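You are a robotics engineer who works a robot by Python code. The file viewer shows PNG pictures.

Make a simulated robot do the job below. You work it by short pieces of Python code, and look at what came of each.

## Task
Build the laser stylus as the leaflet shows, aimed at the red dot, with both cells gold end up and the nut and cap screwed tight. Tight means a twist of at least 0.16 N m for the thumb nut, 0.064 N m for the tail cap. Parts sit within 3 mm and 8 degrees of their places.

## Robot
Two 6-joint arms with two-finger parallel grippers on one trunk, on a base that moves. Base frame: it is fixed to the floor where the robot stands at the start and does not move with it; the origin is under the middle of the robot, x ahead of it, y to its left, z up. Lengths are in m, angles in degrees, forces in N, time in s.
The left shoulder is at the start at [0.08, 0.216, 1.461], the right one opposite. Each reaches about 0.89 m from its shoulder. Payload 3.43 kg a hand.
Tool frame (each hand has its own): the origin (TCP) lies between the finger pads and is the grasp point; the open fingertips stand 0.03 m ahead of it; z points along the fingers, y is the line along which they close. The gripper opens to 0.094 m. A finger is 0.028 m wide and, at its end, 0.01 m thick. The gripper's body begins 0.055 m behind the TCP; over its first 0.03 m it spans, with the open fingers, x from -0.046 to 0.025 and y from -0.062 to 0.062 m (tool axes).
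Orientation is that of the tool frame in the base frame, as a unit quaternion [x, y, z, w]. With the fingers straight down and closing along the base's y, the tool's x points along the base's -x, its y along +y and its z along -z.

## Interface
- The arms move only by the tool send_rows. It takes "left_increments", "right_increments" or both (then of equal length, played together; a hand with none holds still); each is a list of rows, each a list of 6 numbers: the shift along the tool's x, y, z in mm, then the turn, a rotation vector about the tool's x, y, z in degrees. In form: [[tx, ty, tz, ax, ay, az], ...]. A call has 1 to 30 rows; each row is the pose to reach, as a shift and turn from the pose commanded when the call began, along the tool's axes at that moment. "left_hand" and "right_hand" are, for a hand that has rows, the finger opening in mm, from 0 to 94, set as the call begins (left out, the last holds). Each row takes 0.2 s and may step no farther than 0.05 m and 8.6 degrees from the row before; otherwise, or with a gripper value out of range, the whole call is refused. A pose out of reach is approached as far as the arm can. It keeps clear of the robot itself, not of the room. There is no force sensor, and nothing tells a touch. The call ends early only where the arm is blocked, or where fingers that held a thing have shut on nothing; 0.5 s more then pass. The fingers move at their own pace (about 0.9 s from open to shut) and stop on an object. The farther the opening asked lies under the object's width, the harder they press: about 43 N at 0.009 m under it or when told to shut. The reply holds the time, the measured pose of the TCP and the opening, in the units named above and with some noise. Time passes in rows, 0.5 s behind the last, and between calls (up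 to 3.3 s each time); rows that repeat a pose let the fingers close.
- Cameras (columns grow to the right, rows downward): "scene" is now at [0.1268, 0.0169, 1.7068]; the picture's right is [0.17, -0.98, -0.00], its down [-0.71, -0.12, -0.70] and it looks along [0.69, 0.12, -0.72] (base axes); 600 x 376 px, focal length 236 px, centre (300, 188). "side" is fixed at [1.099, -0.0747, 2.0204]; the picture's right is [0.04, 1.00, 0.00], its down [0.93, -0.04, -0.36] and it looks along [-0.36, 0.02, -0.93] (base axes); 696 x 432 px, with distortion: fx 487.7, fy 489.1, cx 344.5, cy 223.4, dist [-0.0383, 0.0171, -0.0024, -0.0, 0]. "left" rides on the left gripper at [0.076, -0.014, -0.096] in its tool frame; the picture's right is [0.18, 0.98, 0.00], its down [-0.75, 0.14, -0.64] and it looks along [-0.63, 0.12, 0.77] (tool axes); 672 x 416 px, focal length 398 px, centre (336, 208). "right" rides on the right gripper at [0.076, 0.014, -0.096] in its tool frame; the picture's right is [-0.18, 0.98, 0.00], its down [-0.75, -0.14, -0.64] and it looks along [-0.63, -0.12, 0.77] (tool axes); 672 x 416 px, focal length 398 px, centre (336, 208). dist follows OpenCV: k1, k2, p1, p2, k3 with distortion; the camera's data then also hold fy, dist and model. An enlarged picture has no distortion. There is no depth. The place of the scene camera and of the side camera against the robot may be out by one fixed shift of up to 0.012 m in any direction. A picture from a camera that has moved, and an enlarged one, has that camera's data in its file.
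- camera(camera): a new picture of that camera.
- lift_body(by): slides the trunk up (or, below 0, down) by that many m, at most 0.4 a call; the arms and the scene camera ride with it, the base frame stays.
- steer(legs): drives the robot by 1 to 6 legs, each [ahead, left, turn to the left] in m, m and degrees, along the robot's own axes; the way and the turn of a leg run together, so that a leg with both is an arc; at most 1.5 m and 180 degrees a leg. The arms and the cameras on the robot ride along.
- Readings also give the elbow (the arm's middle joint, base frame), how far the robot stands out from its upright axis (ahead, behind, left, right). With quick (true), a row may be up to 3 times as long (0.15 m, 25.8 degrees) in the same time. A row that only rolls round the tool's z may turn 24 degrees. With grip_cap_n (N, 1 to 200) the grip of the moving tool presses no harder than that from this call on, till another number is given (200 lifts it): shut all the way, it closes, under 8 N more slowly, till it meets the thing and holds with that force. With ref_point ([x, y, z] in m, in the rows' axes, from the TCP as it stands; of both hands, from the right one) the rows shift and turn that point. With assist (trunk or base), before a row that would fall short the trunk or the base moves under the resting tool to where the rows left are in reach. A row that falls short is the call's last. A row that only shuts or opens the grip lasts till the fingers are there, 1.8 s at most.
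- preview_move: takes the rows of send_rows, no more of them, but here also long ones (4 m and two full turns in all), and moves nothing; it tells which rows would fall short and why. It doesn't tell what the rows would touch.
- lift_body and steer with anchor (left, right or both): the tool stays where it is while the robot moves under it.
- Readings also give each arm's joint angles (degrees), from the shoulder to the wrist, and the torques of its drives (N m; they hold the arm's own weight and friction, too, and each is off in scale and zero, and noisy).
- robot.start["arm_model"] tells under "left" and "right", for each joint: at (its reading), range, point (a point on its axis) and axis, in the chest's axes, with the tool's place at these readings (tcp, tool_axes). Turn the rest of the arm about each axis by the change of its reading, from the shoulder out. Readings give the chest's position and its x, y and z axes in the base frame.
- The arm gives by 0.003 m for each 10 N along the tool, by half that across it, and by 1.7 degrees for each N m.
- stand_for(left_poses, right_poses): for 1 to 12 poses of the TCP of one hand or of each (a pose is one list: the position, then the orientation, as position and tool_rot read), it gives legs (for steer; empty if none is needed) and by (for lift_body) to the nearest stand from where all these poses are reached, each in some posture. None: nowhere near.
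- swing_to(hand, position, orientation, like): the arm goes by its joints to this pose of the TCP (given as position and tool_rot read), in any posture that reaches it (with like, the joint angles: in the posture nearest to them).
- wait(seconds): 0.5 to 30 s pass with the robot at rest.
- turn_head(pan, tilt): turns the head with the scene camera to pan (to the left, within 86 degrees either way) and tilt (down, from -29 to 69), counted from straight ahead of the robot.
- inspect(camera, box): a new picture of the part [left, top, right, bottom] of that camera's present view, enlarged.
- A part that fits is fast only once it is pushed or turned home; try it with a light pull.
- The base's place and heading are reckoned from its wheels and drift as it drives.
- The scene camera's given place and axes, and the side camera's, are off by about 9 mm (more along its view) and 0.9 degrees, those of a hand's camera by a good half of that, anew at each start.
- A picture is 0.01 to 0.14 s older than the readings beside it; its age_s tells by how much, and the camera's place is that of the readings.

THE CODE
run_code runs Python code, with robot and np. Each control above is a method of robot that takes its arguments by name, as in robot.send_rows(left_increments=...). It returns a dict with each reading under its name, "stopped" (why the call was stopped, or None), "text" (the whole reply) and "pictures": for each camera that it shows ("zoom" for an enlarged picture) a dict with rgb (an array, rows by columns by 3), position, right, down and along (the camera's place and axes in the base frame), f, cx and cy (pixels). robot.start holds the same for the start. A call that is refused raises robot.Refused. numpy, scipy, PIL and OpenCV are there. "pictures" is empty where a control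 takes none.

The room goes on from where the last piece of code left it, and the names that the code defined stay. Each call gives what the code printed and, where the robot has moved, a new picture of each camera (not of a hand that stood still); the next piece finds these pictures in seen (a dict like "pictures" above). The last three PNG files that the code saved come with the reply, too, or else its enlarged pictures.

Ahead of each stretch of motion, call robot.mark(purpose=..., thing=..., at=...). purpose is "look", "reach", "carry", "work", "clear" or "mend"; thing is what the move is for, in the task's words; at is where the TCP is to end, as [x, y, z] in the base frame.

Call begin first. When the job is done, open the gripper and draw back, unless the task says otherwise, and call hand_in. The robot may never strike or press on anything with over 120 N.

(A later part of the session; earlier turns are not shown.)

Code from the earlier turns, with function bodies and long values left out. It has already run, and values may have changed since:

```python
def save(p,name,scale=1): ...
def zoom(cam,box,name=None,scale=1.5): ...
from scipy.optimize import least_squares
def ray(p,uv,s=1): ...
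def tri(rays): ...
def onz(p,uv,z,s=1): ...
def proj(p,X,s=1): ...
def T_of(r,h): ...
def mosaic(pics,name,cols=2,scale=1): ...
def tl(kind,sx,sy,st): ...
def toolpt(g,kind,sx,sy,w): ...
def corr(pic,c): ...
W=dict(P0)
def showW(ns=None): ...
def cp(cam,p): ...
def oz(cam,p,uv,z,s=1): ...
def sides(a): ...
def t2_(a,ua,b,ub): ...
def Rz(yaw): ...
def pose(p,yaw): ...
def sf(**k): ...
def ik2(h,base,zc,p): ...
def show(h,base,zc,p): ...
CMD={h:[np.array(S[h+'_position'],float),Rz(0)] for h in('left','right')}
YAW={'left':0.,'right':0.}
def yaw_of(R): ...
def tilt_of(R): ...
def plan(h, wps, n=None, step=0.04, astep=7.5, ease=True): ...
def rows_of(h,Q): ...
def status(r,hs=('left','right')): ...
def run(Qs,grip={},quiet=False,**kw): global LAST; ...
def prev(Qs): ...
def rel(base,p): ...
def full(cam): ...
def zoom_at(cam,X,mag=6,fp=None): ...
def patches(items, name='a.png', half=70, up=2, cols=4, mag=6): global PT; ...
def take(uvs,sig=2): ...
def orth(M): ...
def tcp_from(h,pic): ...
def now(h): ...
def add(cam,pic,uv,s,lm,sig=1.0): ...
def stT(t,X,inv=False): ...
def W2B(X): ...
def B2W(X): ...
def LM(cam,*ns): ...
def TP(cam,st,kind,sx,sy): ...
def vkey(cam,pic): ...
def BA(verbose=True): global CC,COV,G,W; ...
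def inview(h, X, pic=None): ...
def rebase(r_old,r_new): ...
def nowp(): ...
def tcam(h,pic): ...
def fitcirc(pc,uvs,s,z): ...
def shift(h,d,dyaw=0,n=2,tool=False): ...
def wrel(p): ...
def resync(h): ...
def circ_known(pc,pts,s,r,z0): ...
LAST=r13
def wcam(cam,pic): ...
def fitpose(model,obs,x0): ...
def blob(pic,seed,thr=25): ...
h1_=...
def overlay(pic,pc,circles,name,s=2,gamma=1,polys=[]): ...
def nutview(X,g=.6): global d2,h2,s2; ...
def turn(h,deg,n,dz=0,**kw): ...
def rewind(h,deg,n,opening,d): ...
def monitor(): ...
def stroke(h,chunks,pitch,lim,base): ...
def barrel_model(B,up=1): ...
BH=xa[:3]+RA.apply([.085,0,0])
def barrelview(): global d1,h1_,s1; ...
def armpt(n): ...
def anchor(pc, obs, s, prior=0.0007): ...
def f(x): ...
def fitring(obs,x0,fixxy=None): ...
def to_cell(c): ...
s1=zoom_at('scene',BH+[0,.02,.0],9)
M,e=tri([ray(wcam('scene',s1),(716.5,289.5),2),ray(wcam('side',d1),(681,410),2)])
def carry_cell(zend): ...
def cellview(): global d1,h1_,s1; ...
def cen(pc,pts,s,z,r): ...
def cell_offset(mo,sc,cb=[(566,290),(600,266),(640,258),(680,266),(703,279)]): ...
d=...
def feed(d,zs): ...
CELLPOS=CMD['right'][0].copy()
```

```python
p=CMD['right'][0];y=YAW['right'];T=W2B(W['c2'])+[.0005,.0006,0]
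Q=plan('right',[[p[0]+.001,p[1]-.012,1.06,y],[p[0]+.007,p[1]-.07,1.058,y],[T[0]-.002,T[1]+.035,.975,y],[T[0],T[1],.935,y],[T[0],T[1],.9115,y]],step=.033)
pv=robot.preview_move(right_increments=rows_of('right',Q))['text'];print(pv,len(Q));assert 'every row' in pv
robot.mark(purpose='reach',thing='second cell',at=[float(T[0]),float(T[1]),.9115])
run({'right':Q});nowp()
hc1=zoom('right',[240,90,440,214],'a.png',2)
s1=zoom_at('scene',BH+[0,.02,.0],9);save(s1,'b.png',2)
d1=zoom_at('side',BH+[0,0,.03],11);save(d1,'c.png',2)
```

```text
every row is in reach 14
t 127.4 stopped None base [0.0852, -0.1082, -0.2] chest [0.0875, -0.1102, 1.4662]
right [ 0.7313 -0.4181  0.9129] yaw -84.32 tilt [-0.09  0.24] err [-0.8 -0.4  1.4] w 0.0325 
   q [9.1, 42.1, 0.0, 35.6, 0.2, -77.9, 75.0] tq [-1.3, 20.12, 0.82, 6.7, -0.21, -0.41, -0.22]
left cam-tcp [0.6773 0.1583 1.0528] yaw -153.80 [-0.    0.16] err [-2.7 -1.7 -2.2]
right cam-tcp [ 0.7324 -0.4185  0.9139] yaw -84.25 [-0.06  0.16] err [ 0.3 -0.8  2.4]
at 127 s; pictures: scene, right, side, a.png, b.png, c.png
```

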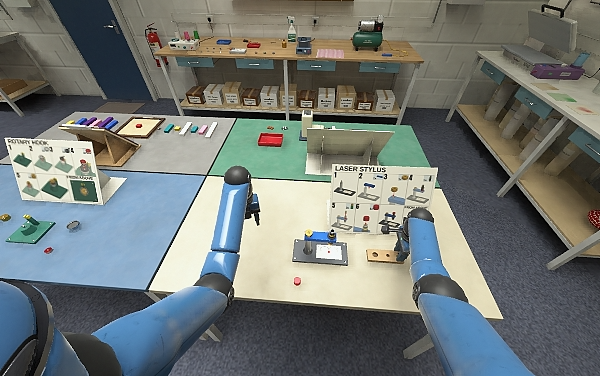

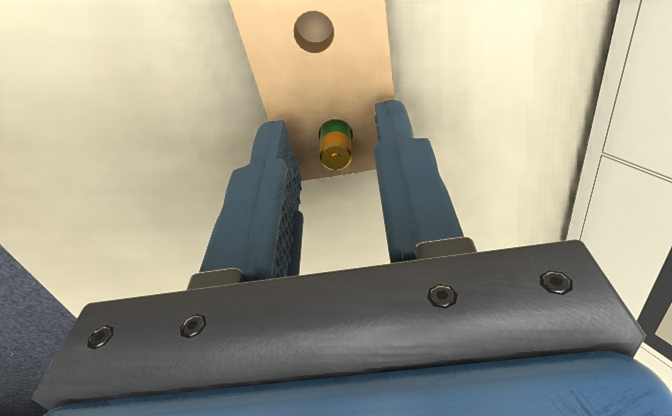

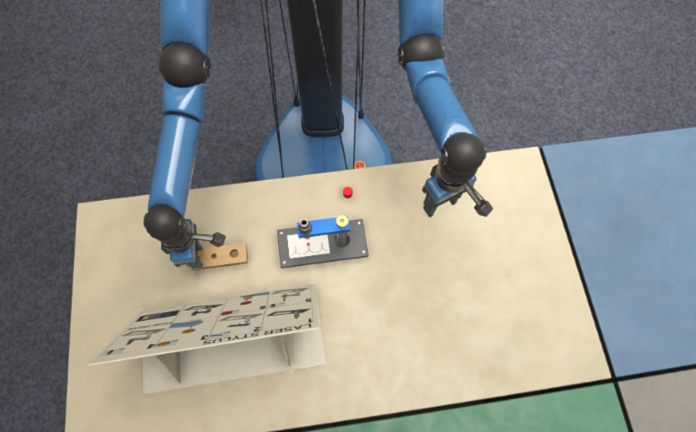

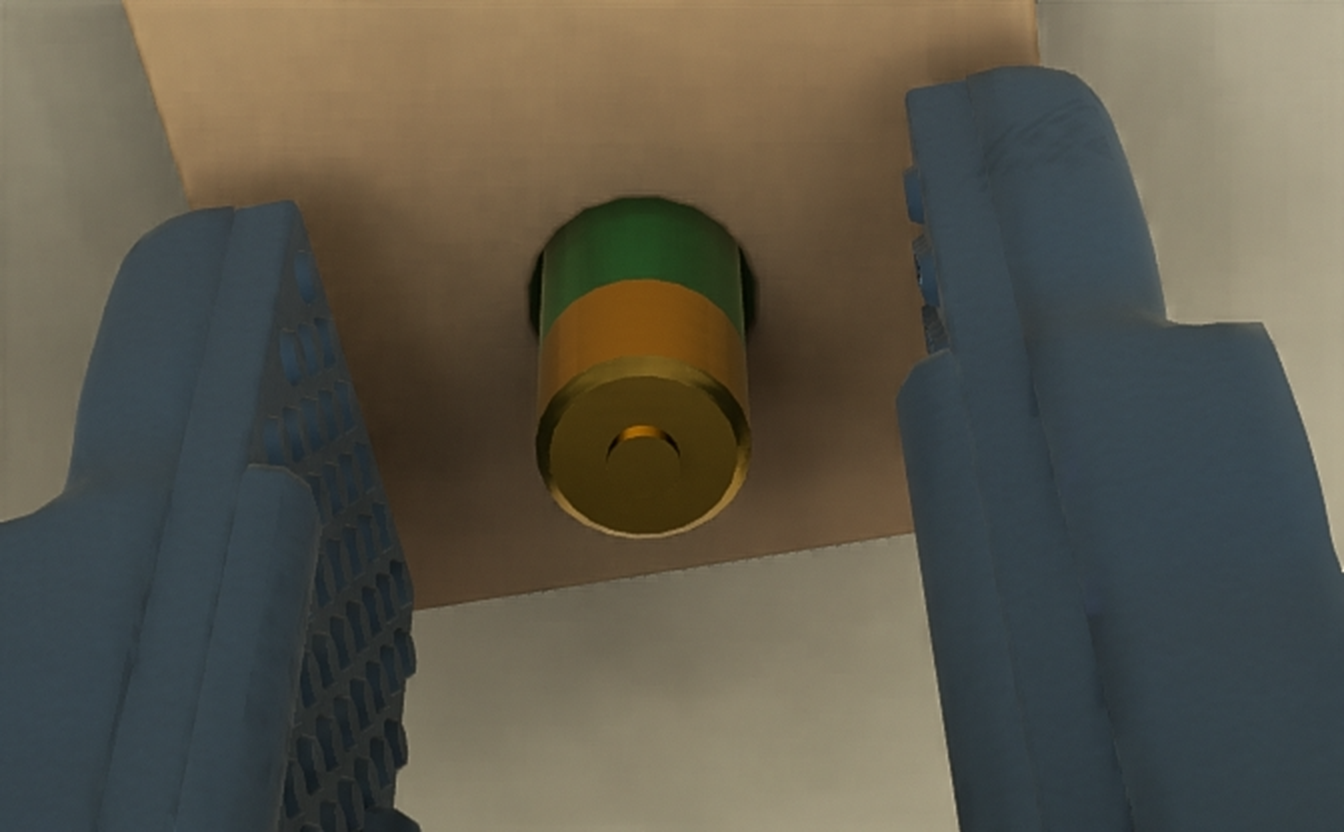

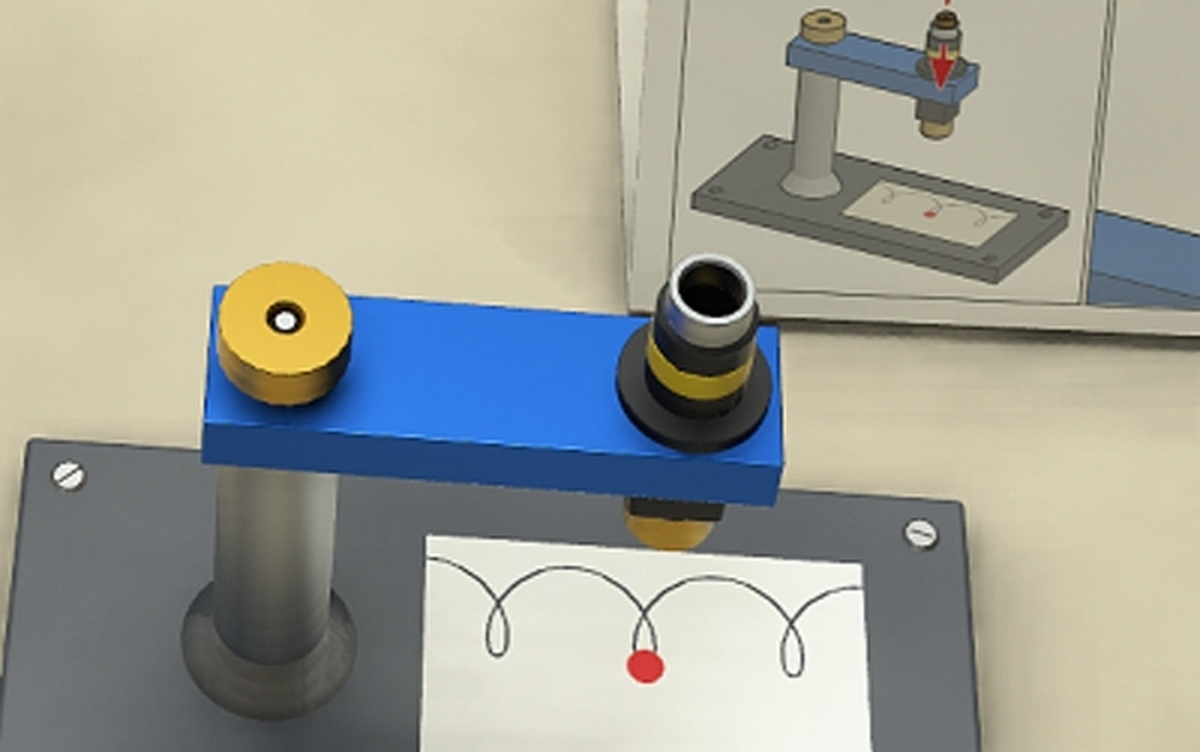

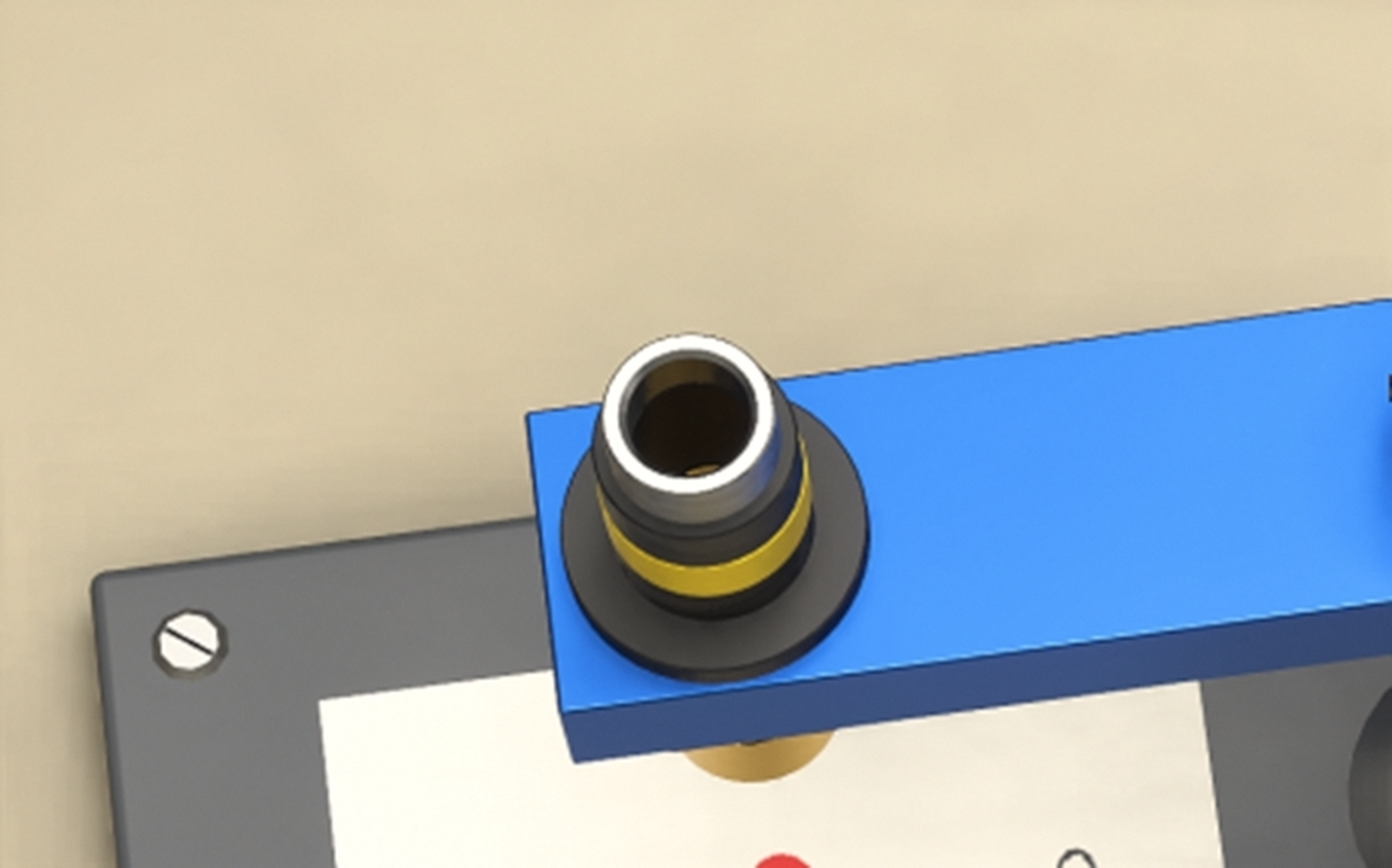

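```python
M,e=tri([ray(wcam('scene',s1),(712,287.5),2),ray(wcam('side',d1),(688.5,414),2)]);print('mouth',M,e)
run({'right':shift('right',[-.3,0,1.2],tool=True,n=1)},grip={'right':0})
if LAST['right_gripper_width']>.008:
    carry_cell(1.0735);nowp();cellview();save({'rgb':np.clip(255*(s1['rgb']/255.)**.6,0,255)},'b.png',2)
```

```text
mouth [ 0.70468948 -0.14620972  1.02036878] [np.float64(0.00010686821093550598), np.float64(0.00010686821093558362)]
t 128.2 stopped None base [0.0852, -0.1082, -0.2] chest [0.0874, -0.1104, 1.4662]
right [ 0.7314 -0.4169  0.911 ] yaw -84.32 tilt [-0.09  0.24] err [-0.7  1.1  0.7] w 0.0106 
   q [9.0, 42.4, 0.0, 34.7, 0.2, -77.3, 75.1] tq [-1.28, 20.43, 1.68, 6.32, -0.18, -0.31, -0.05]
every row is in reach 16
t 131.9 stopped None base [0.0852, -0.1082, -0.2] chest [0.0876, -0.1105, 1.4662]
right [ 0.7049 -0.1441  1.0734] yaw -84.32 tilt [-0.09  0.24] err [-0.4  1.2 -0.1] w 0.0106 
   q [-18.8, 39.0, 0.0, 70.5, 0.2, -109.6, 103.0] tq [-1.18, 20.1, 1.13, 7.6, -0.15, -0.33, -0.1]
left cam-tcp [0.6774 0.1581 1.0528] yaw -153.81 [-0.    0.17] err [-2.6 -1.9 -2.2]
right cam-tcp [ 0.7049 -0.1442  1.0733] yaw -84.37 [-0.18  0.25] err [-0.4  1.1 -0.2]
at 132 s; pictures: scene, right, side, c.png, a.png, b.png
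```

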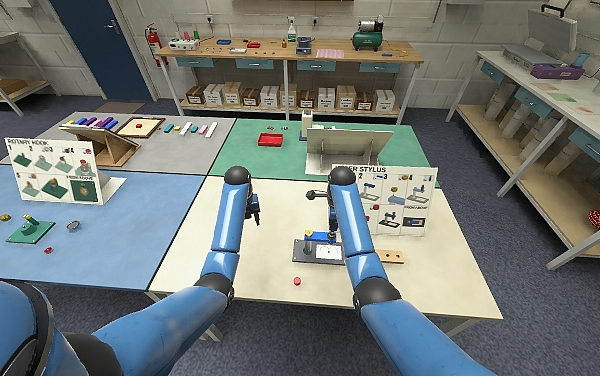

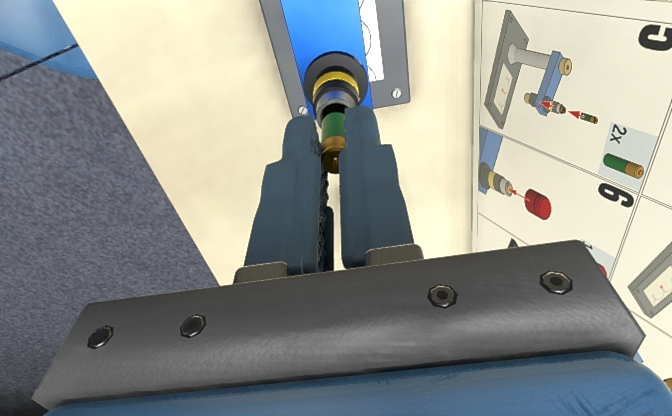

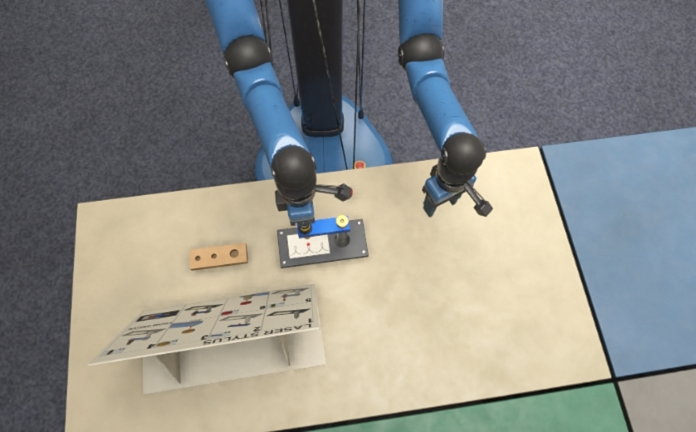

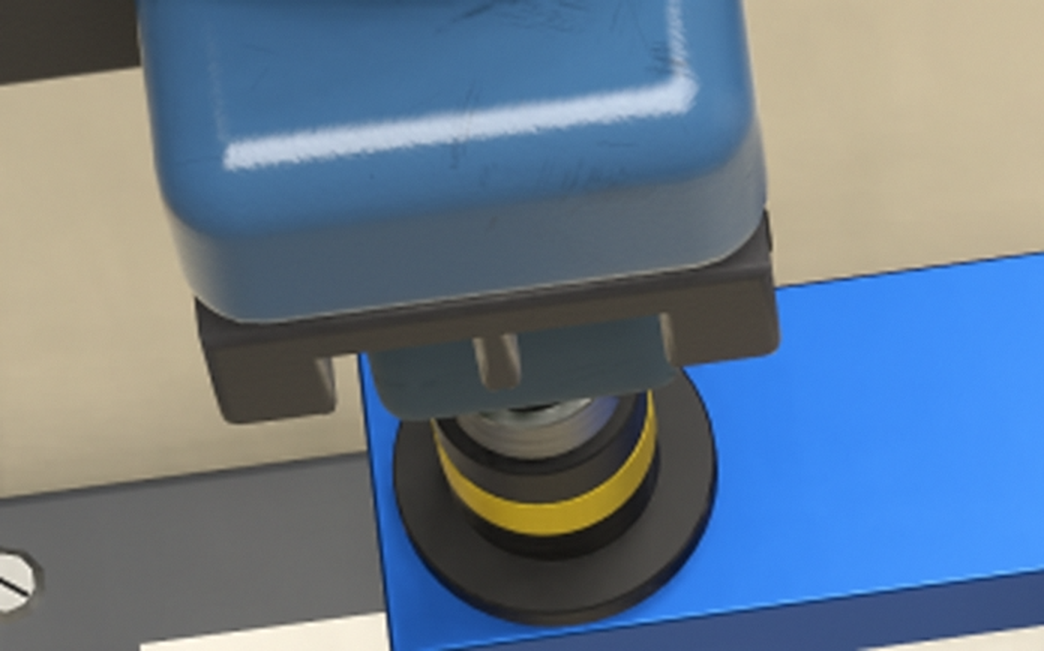

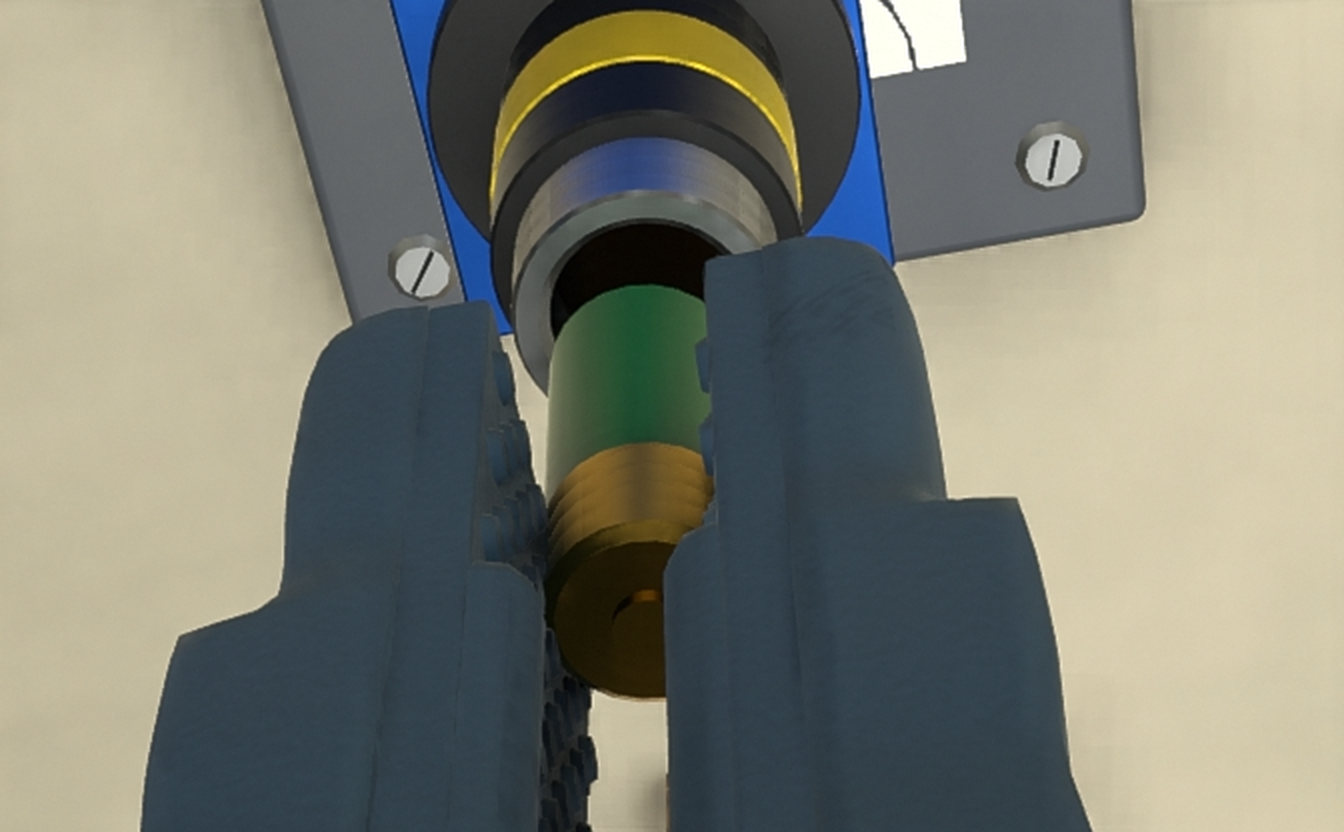

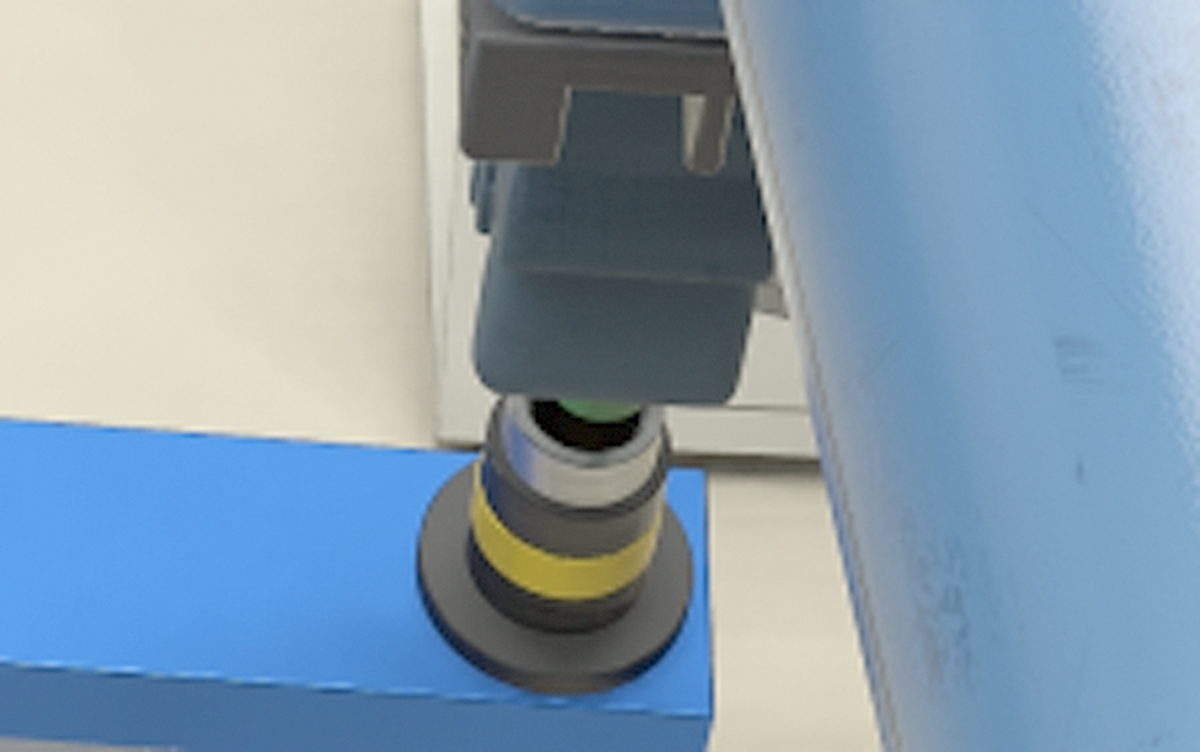

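```python
d=cell_offset([(511,312),(545,233),(648,190),(748,225),(528,372),(595,199),(700,198)],[(560,401),(577,415),(598,421),(620,418),(638,407)],[(565,324),(600,295),(645,285),(680,290),(703,302)])
assert np.abs(d[:2]).max()<1.5
feed([d[0]-.1,d[1]-.2],[2,4.5,7,10]);cellview()
```

```text
[-1.88378638 -0.11032972 48.        ] tool [0.92791125 0.38790481 5.25386202] world [ 0.29445655  0.9616573  -5.25386202] [ 0.21 -0.03 -0.13  0.4   0.16  0.    0.05 -0.07  0.15  0.17 -0.05 -0.28]
t 133.6 stopped None base [0.0852, -0.1082, -0.2] chest [0.0876, -0.1101, 1.4662]
right [ 0.7048 -0.1465  1.0634] yaw -84.32 tilt [-0.09  0.24] err [-0.7 -2.  -0.1] w 0.0106 
   q [-18.6, 38.5, 0.0, 69.7, 0.3, -108.2, 102.8] tq [-0.59, 20.39, 0.99, 7.29, -0.21, -0.41, -0.12]
at 134 s; pictures: scene, right, side, b.png, c.png, a.png
```

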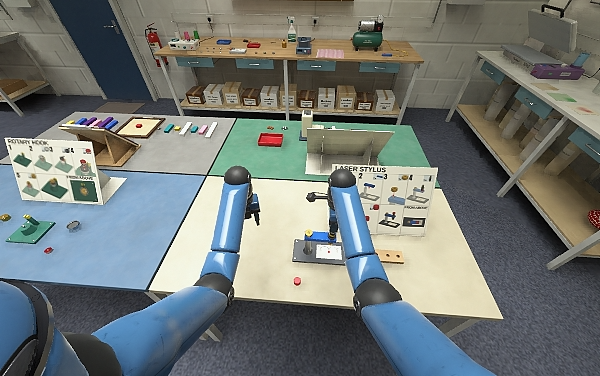

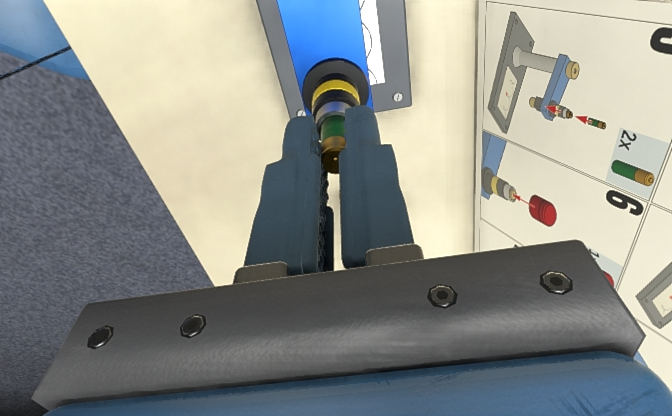

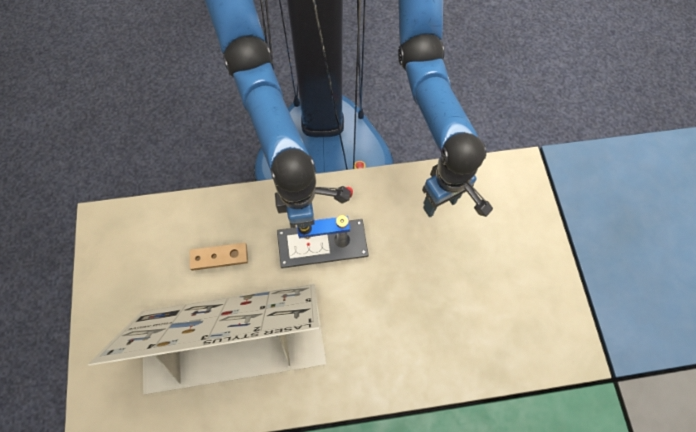

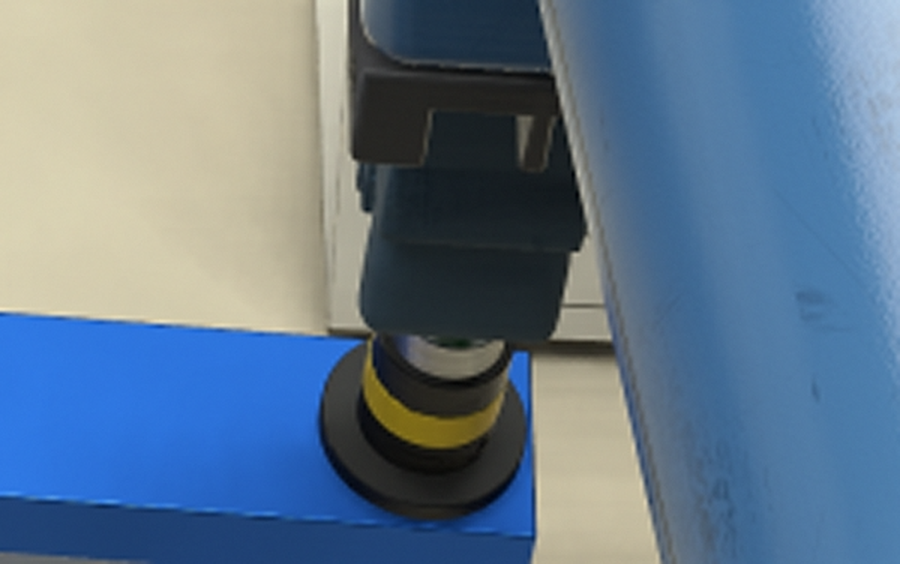

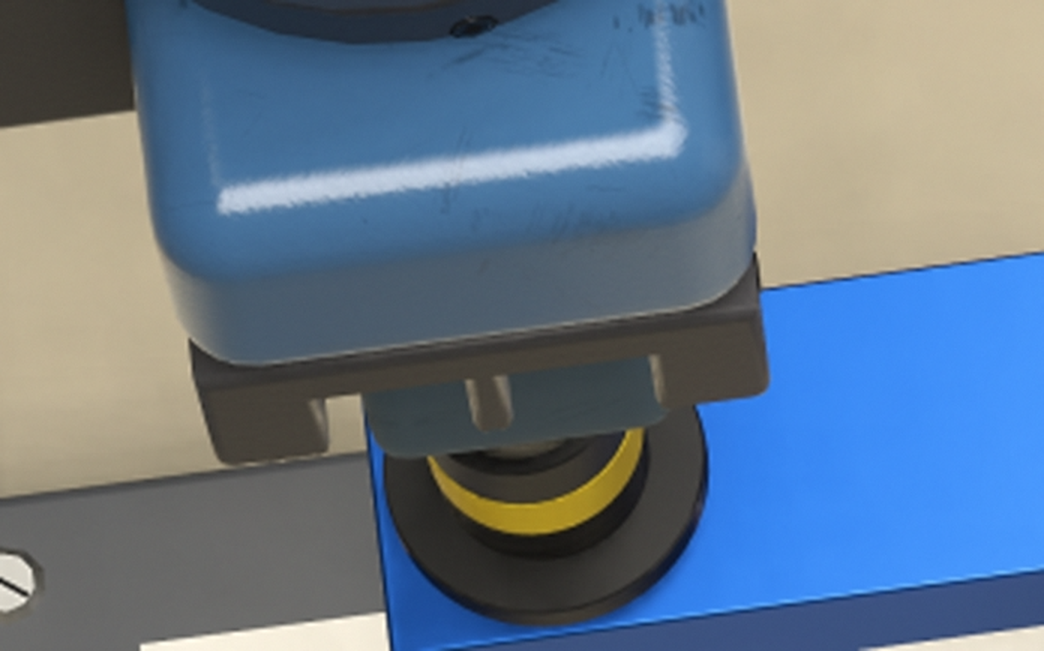

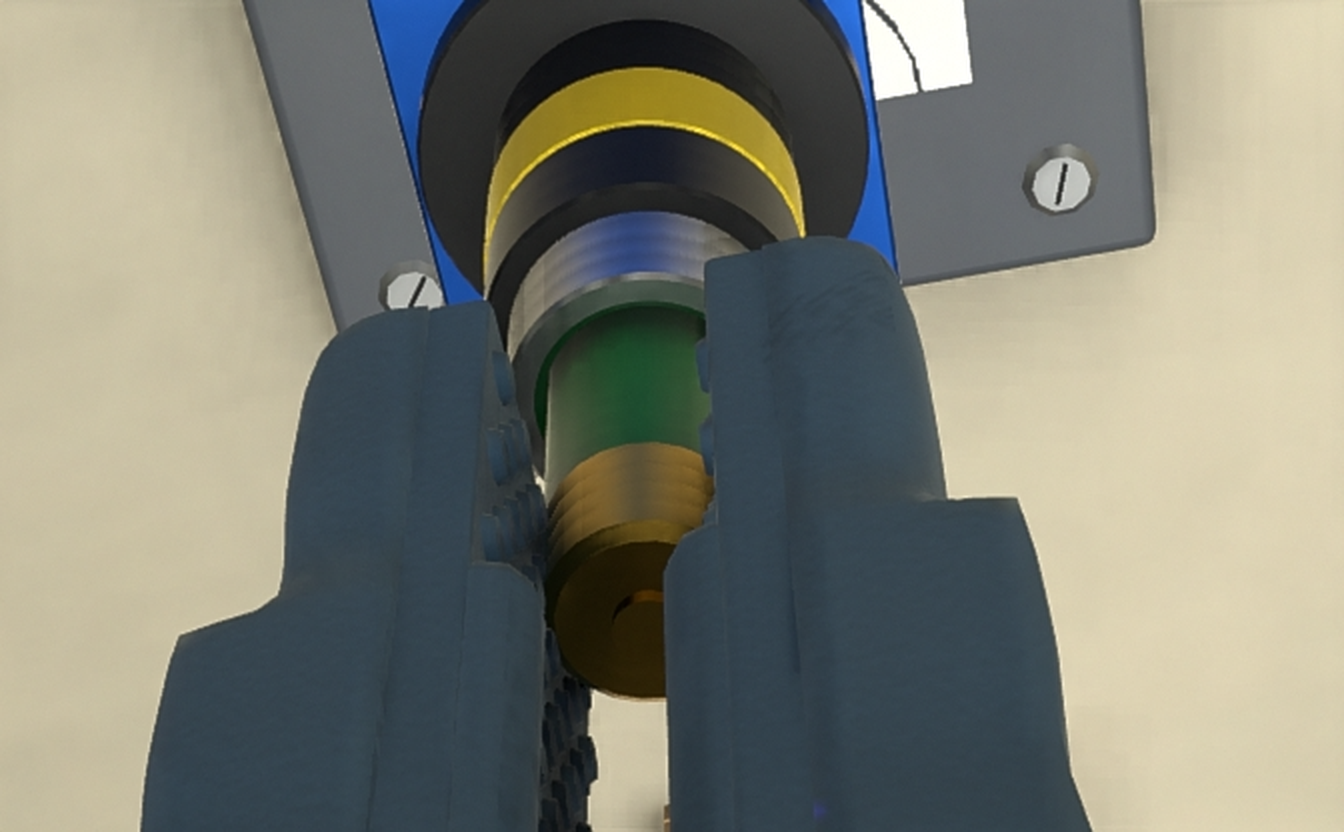

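```python
feed([-.1,.8],[2,5.5,8.8,10.5])
robot.mark(purpose='clear',thing='second cell',at=[float(v) for v in CMD['right'][0]])
run({'right':shift('right',[0,0,0],n=1)},grip={'right':48});cellview()
save({'rgb':np.clip(255*(h1_['rgb']/255.)**.7,0,255)},'a.png',2)
```

```text
t 134.7 stopped None base [0.0852, -0.1082, -0.2] chest [0.0875, -0.1103, 1.4662]
right [ 0.7048 -0.1428  1.0534] yaw -84.32 tilt [-0.09  0.24] err [-0.6  0.9  0.4] w 0.0106 
   q [-18.9, 38.3, 0.0, 68.1, 0.2, -106.5, 103.1] tq [-1.14, 20.04, 0.83, 7.4, -0.22, -0.54, -0.16]
t 135.7 stopped None base [0.0852, -0.1082, -0.2] chest [0.0876, -0.1102, 1.4662]
right [ 0.7046 -0.1427  1.0537] yaw -84.32 tilt [-0.09  0.24] err [-0.8  1.   0.7] w 0.0484 
   q [-18.9, 38.2, 0.0, 68.2, 0.2, -106.5, 103.1] tq [-0.8, 20.49, 1.29, 7.18, -0.11, -0.34, -0.11]
at 136 s; pictures: scene, right, side, b.png, c.png, a.png
```

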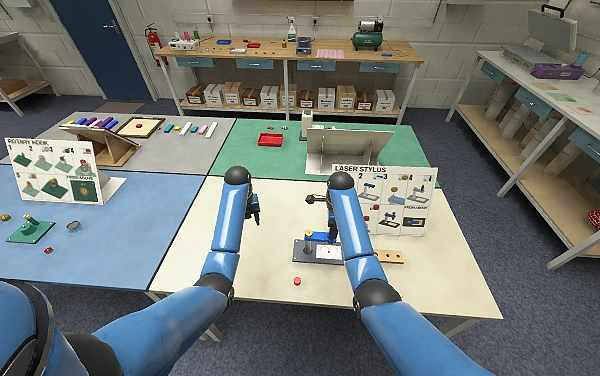

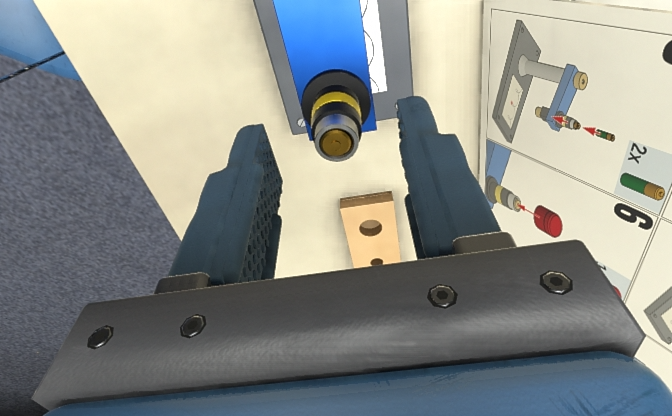

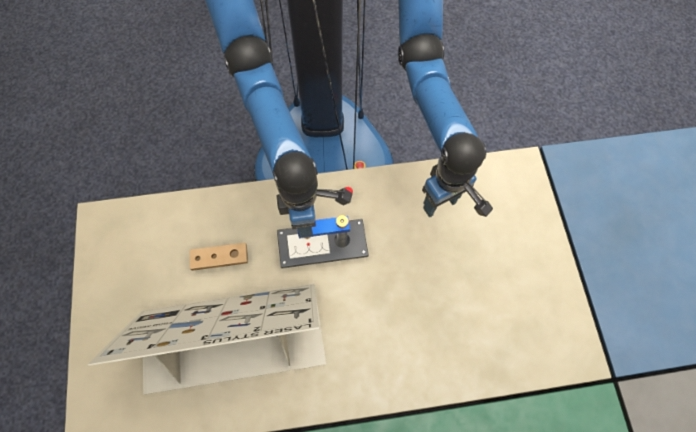

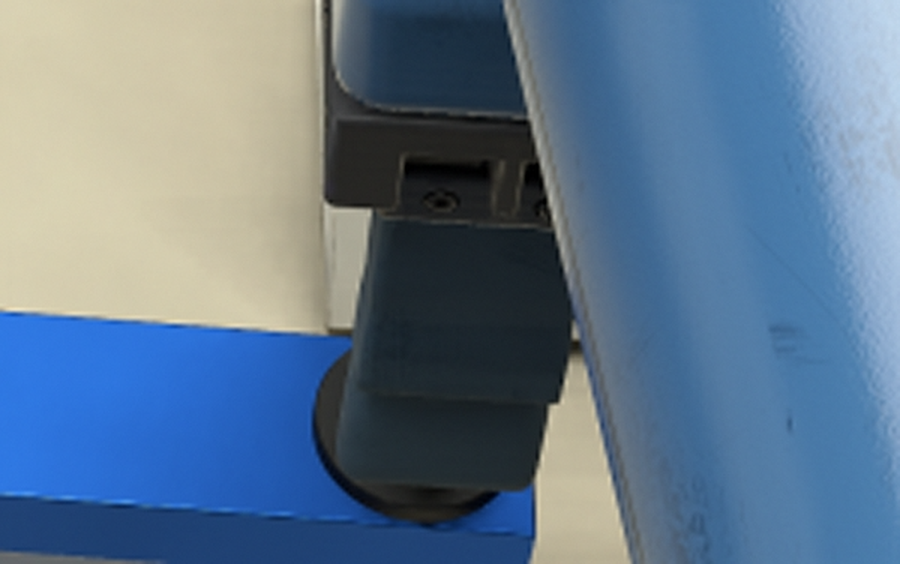

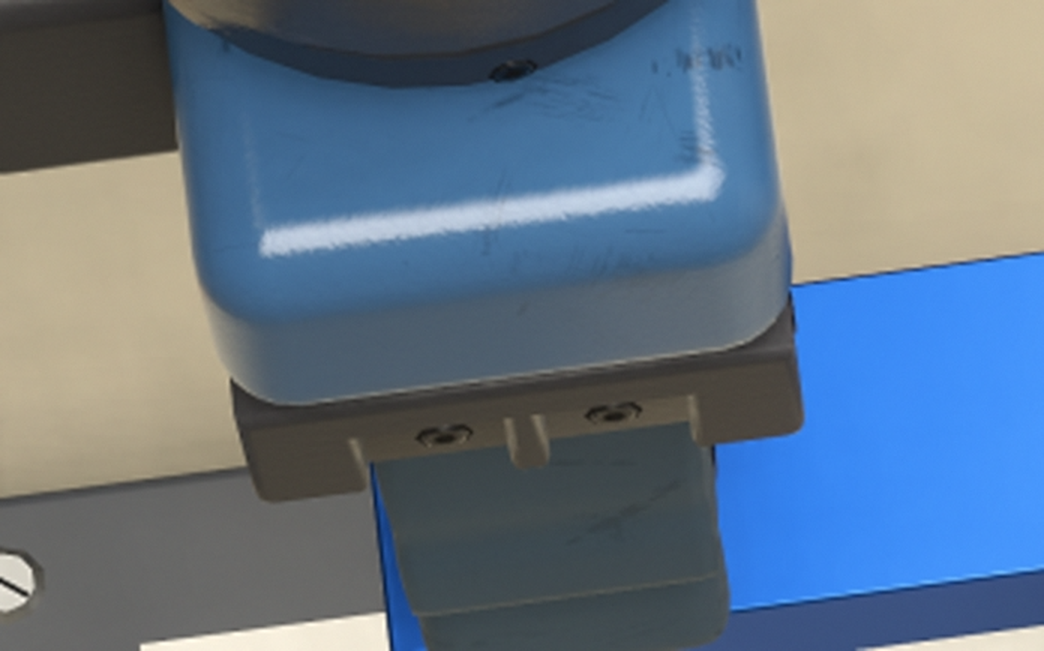

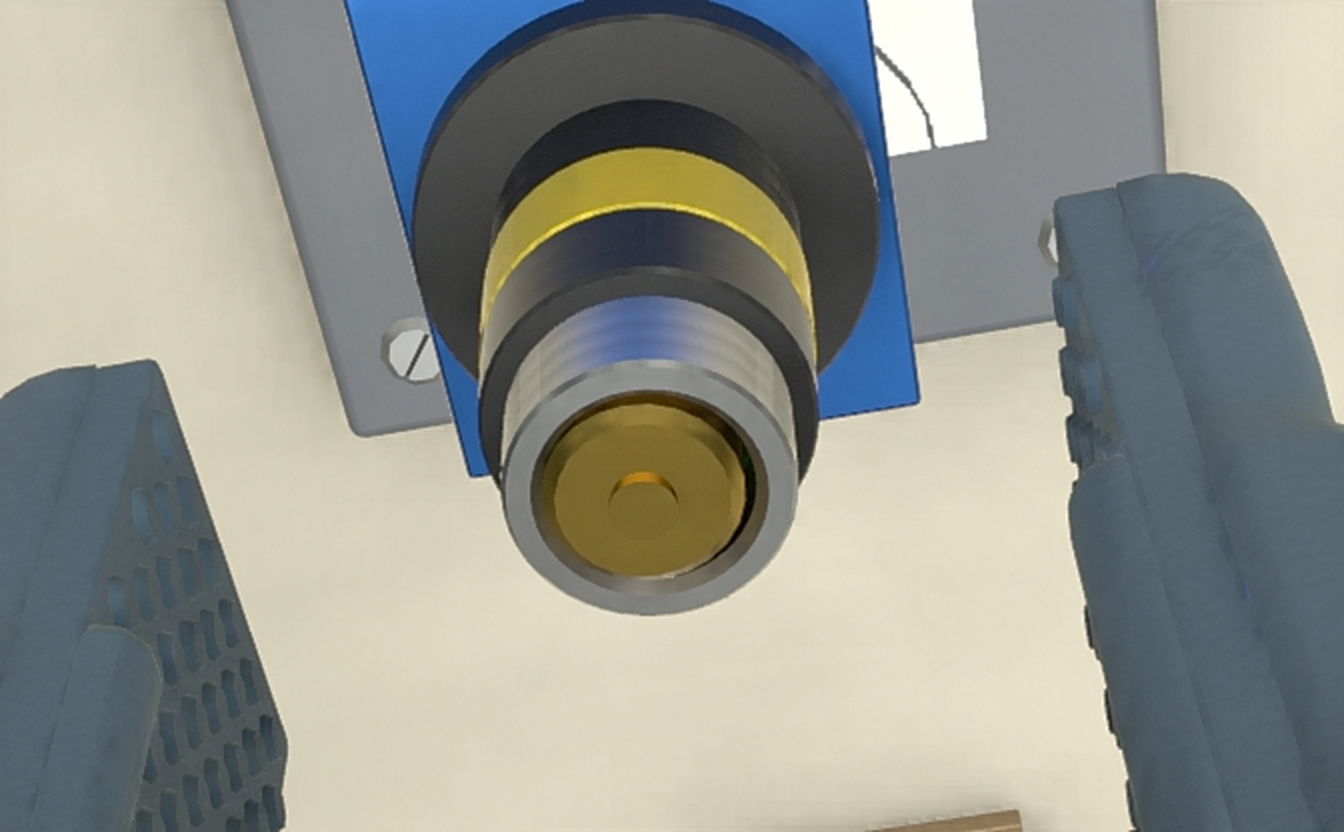

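```python
p=CMD['right'][0];y=YAW['right'];T=W2B(W['cap'])+[.0006,-.0003,0]
Q=plan('right',[[.69,-.133,1.06,y+14],[.645,-.10,1.048,y+42],[.582,-.054,.975,y+88],[T[0],T[1],.92,y+120],[T[0],T[1],.8935,y+130]],astep=7.8,n=19)
print(np.abs(np.diff(np.r_[y,Q[:,3]])).max())
pv=robot.preview_move(right_increments=rows_of('right',Q))['text'];print(pv,len(Q));assert 'every row' in pv
robot.mark(purpose='reach',thing='tail cap',at=[float(T[0]),float(T[1]),.8935])
run({'right':Q});nowp()
hc1=zoom('right',[240,90,440,214],'a.png',2)
s1=zoom_at('scene',BH+[0,.02,.0],9);save(s1,'b.png',2)
d1=zoom_at('side',BH+[0,0,.03],11);save(d1,'c.png',2)
```

```text
7.647060029973263
every row is in reach 19
t 139.8 stopped None base [0.0852, -0.1082, -0.2] chest [0.0874, -0.1102, 1.4662]
right [ 0.5657 -0.0421  0.8936] yaw 45.80 tilt [-0.15  0.06] err [ 0.4 -1.3  0.1] w 0.0484 
   q [-35.6, 22.6, 0.0, 65.7, 0.2, -88.4, -10.3] tq [-1.24, 15.6, 1.68, 7.62, -0.19, -0.48, -0.07]
left cam-tcp [0.6772 0.1584 1.0529] yaw -153.80 [0.01 0.16] err [-2.8 -1.6 -2.1]
right cam-tcp [ 0.5639 -0.0418  0.8942] yaw 45.65 [-0.26  0.07] err [-1.4 -1.1  0.7]
at 140 s; pictures: scene, right, side, a.png, b.png, c.png
```

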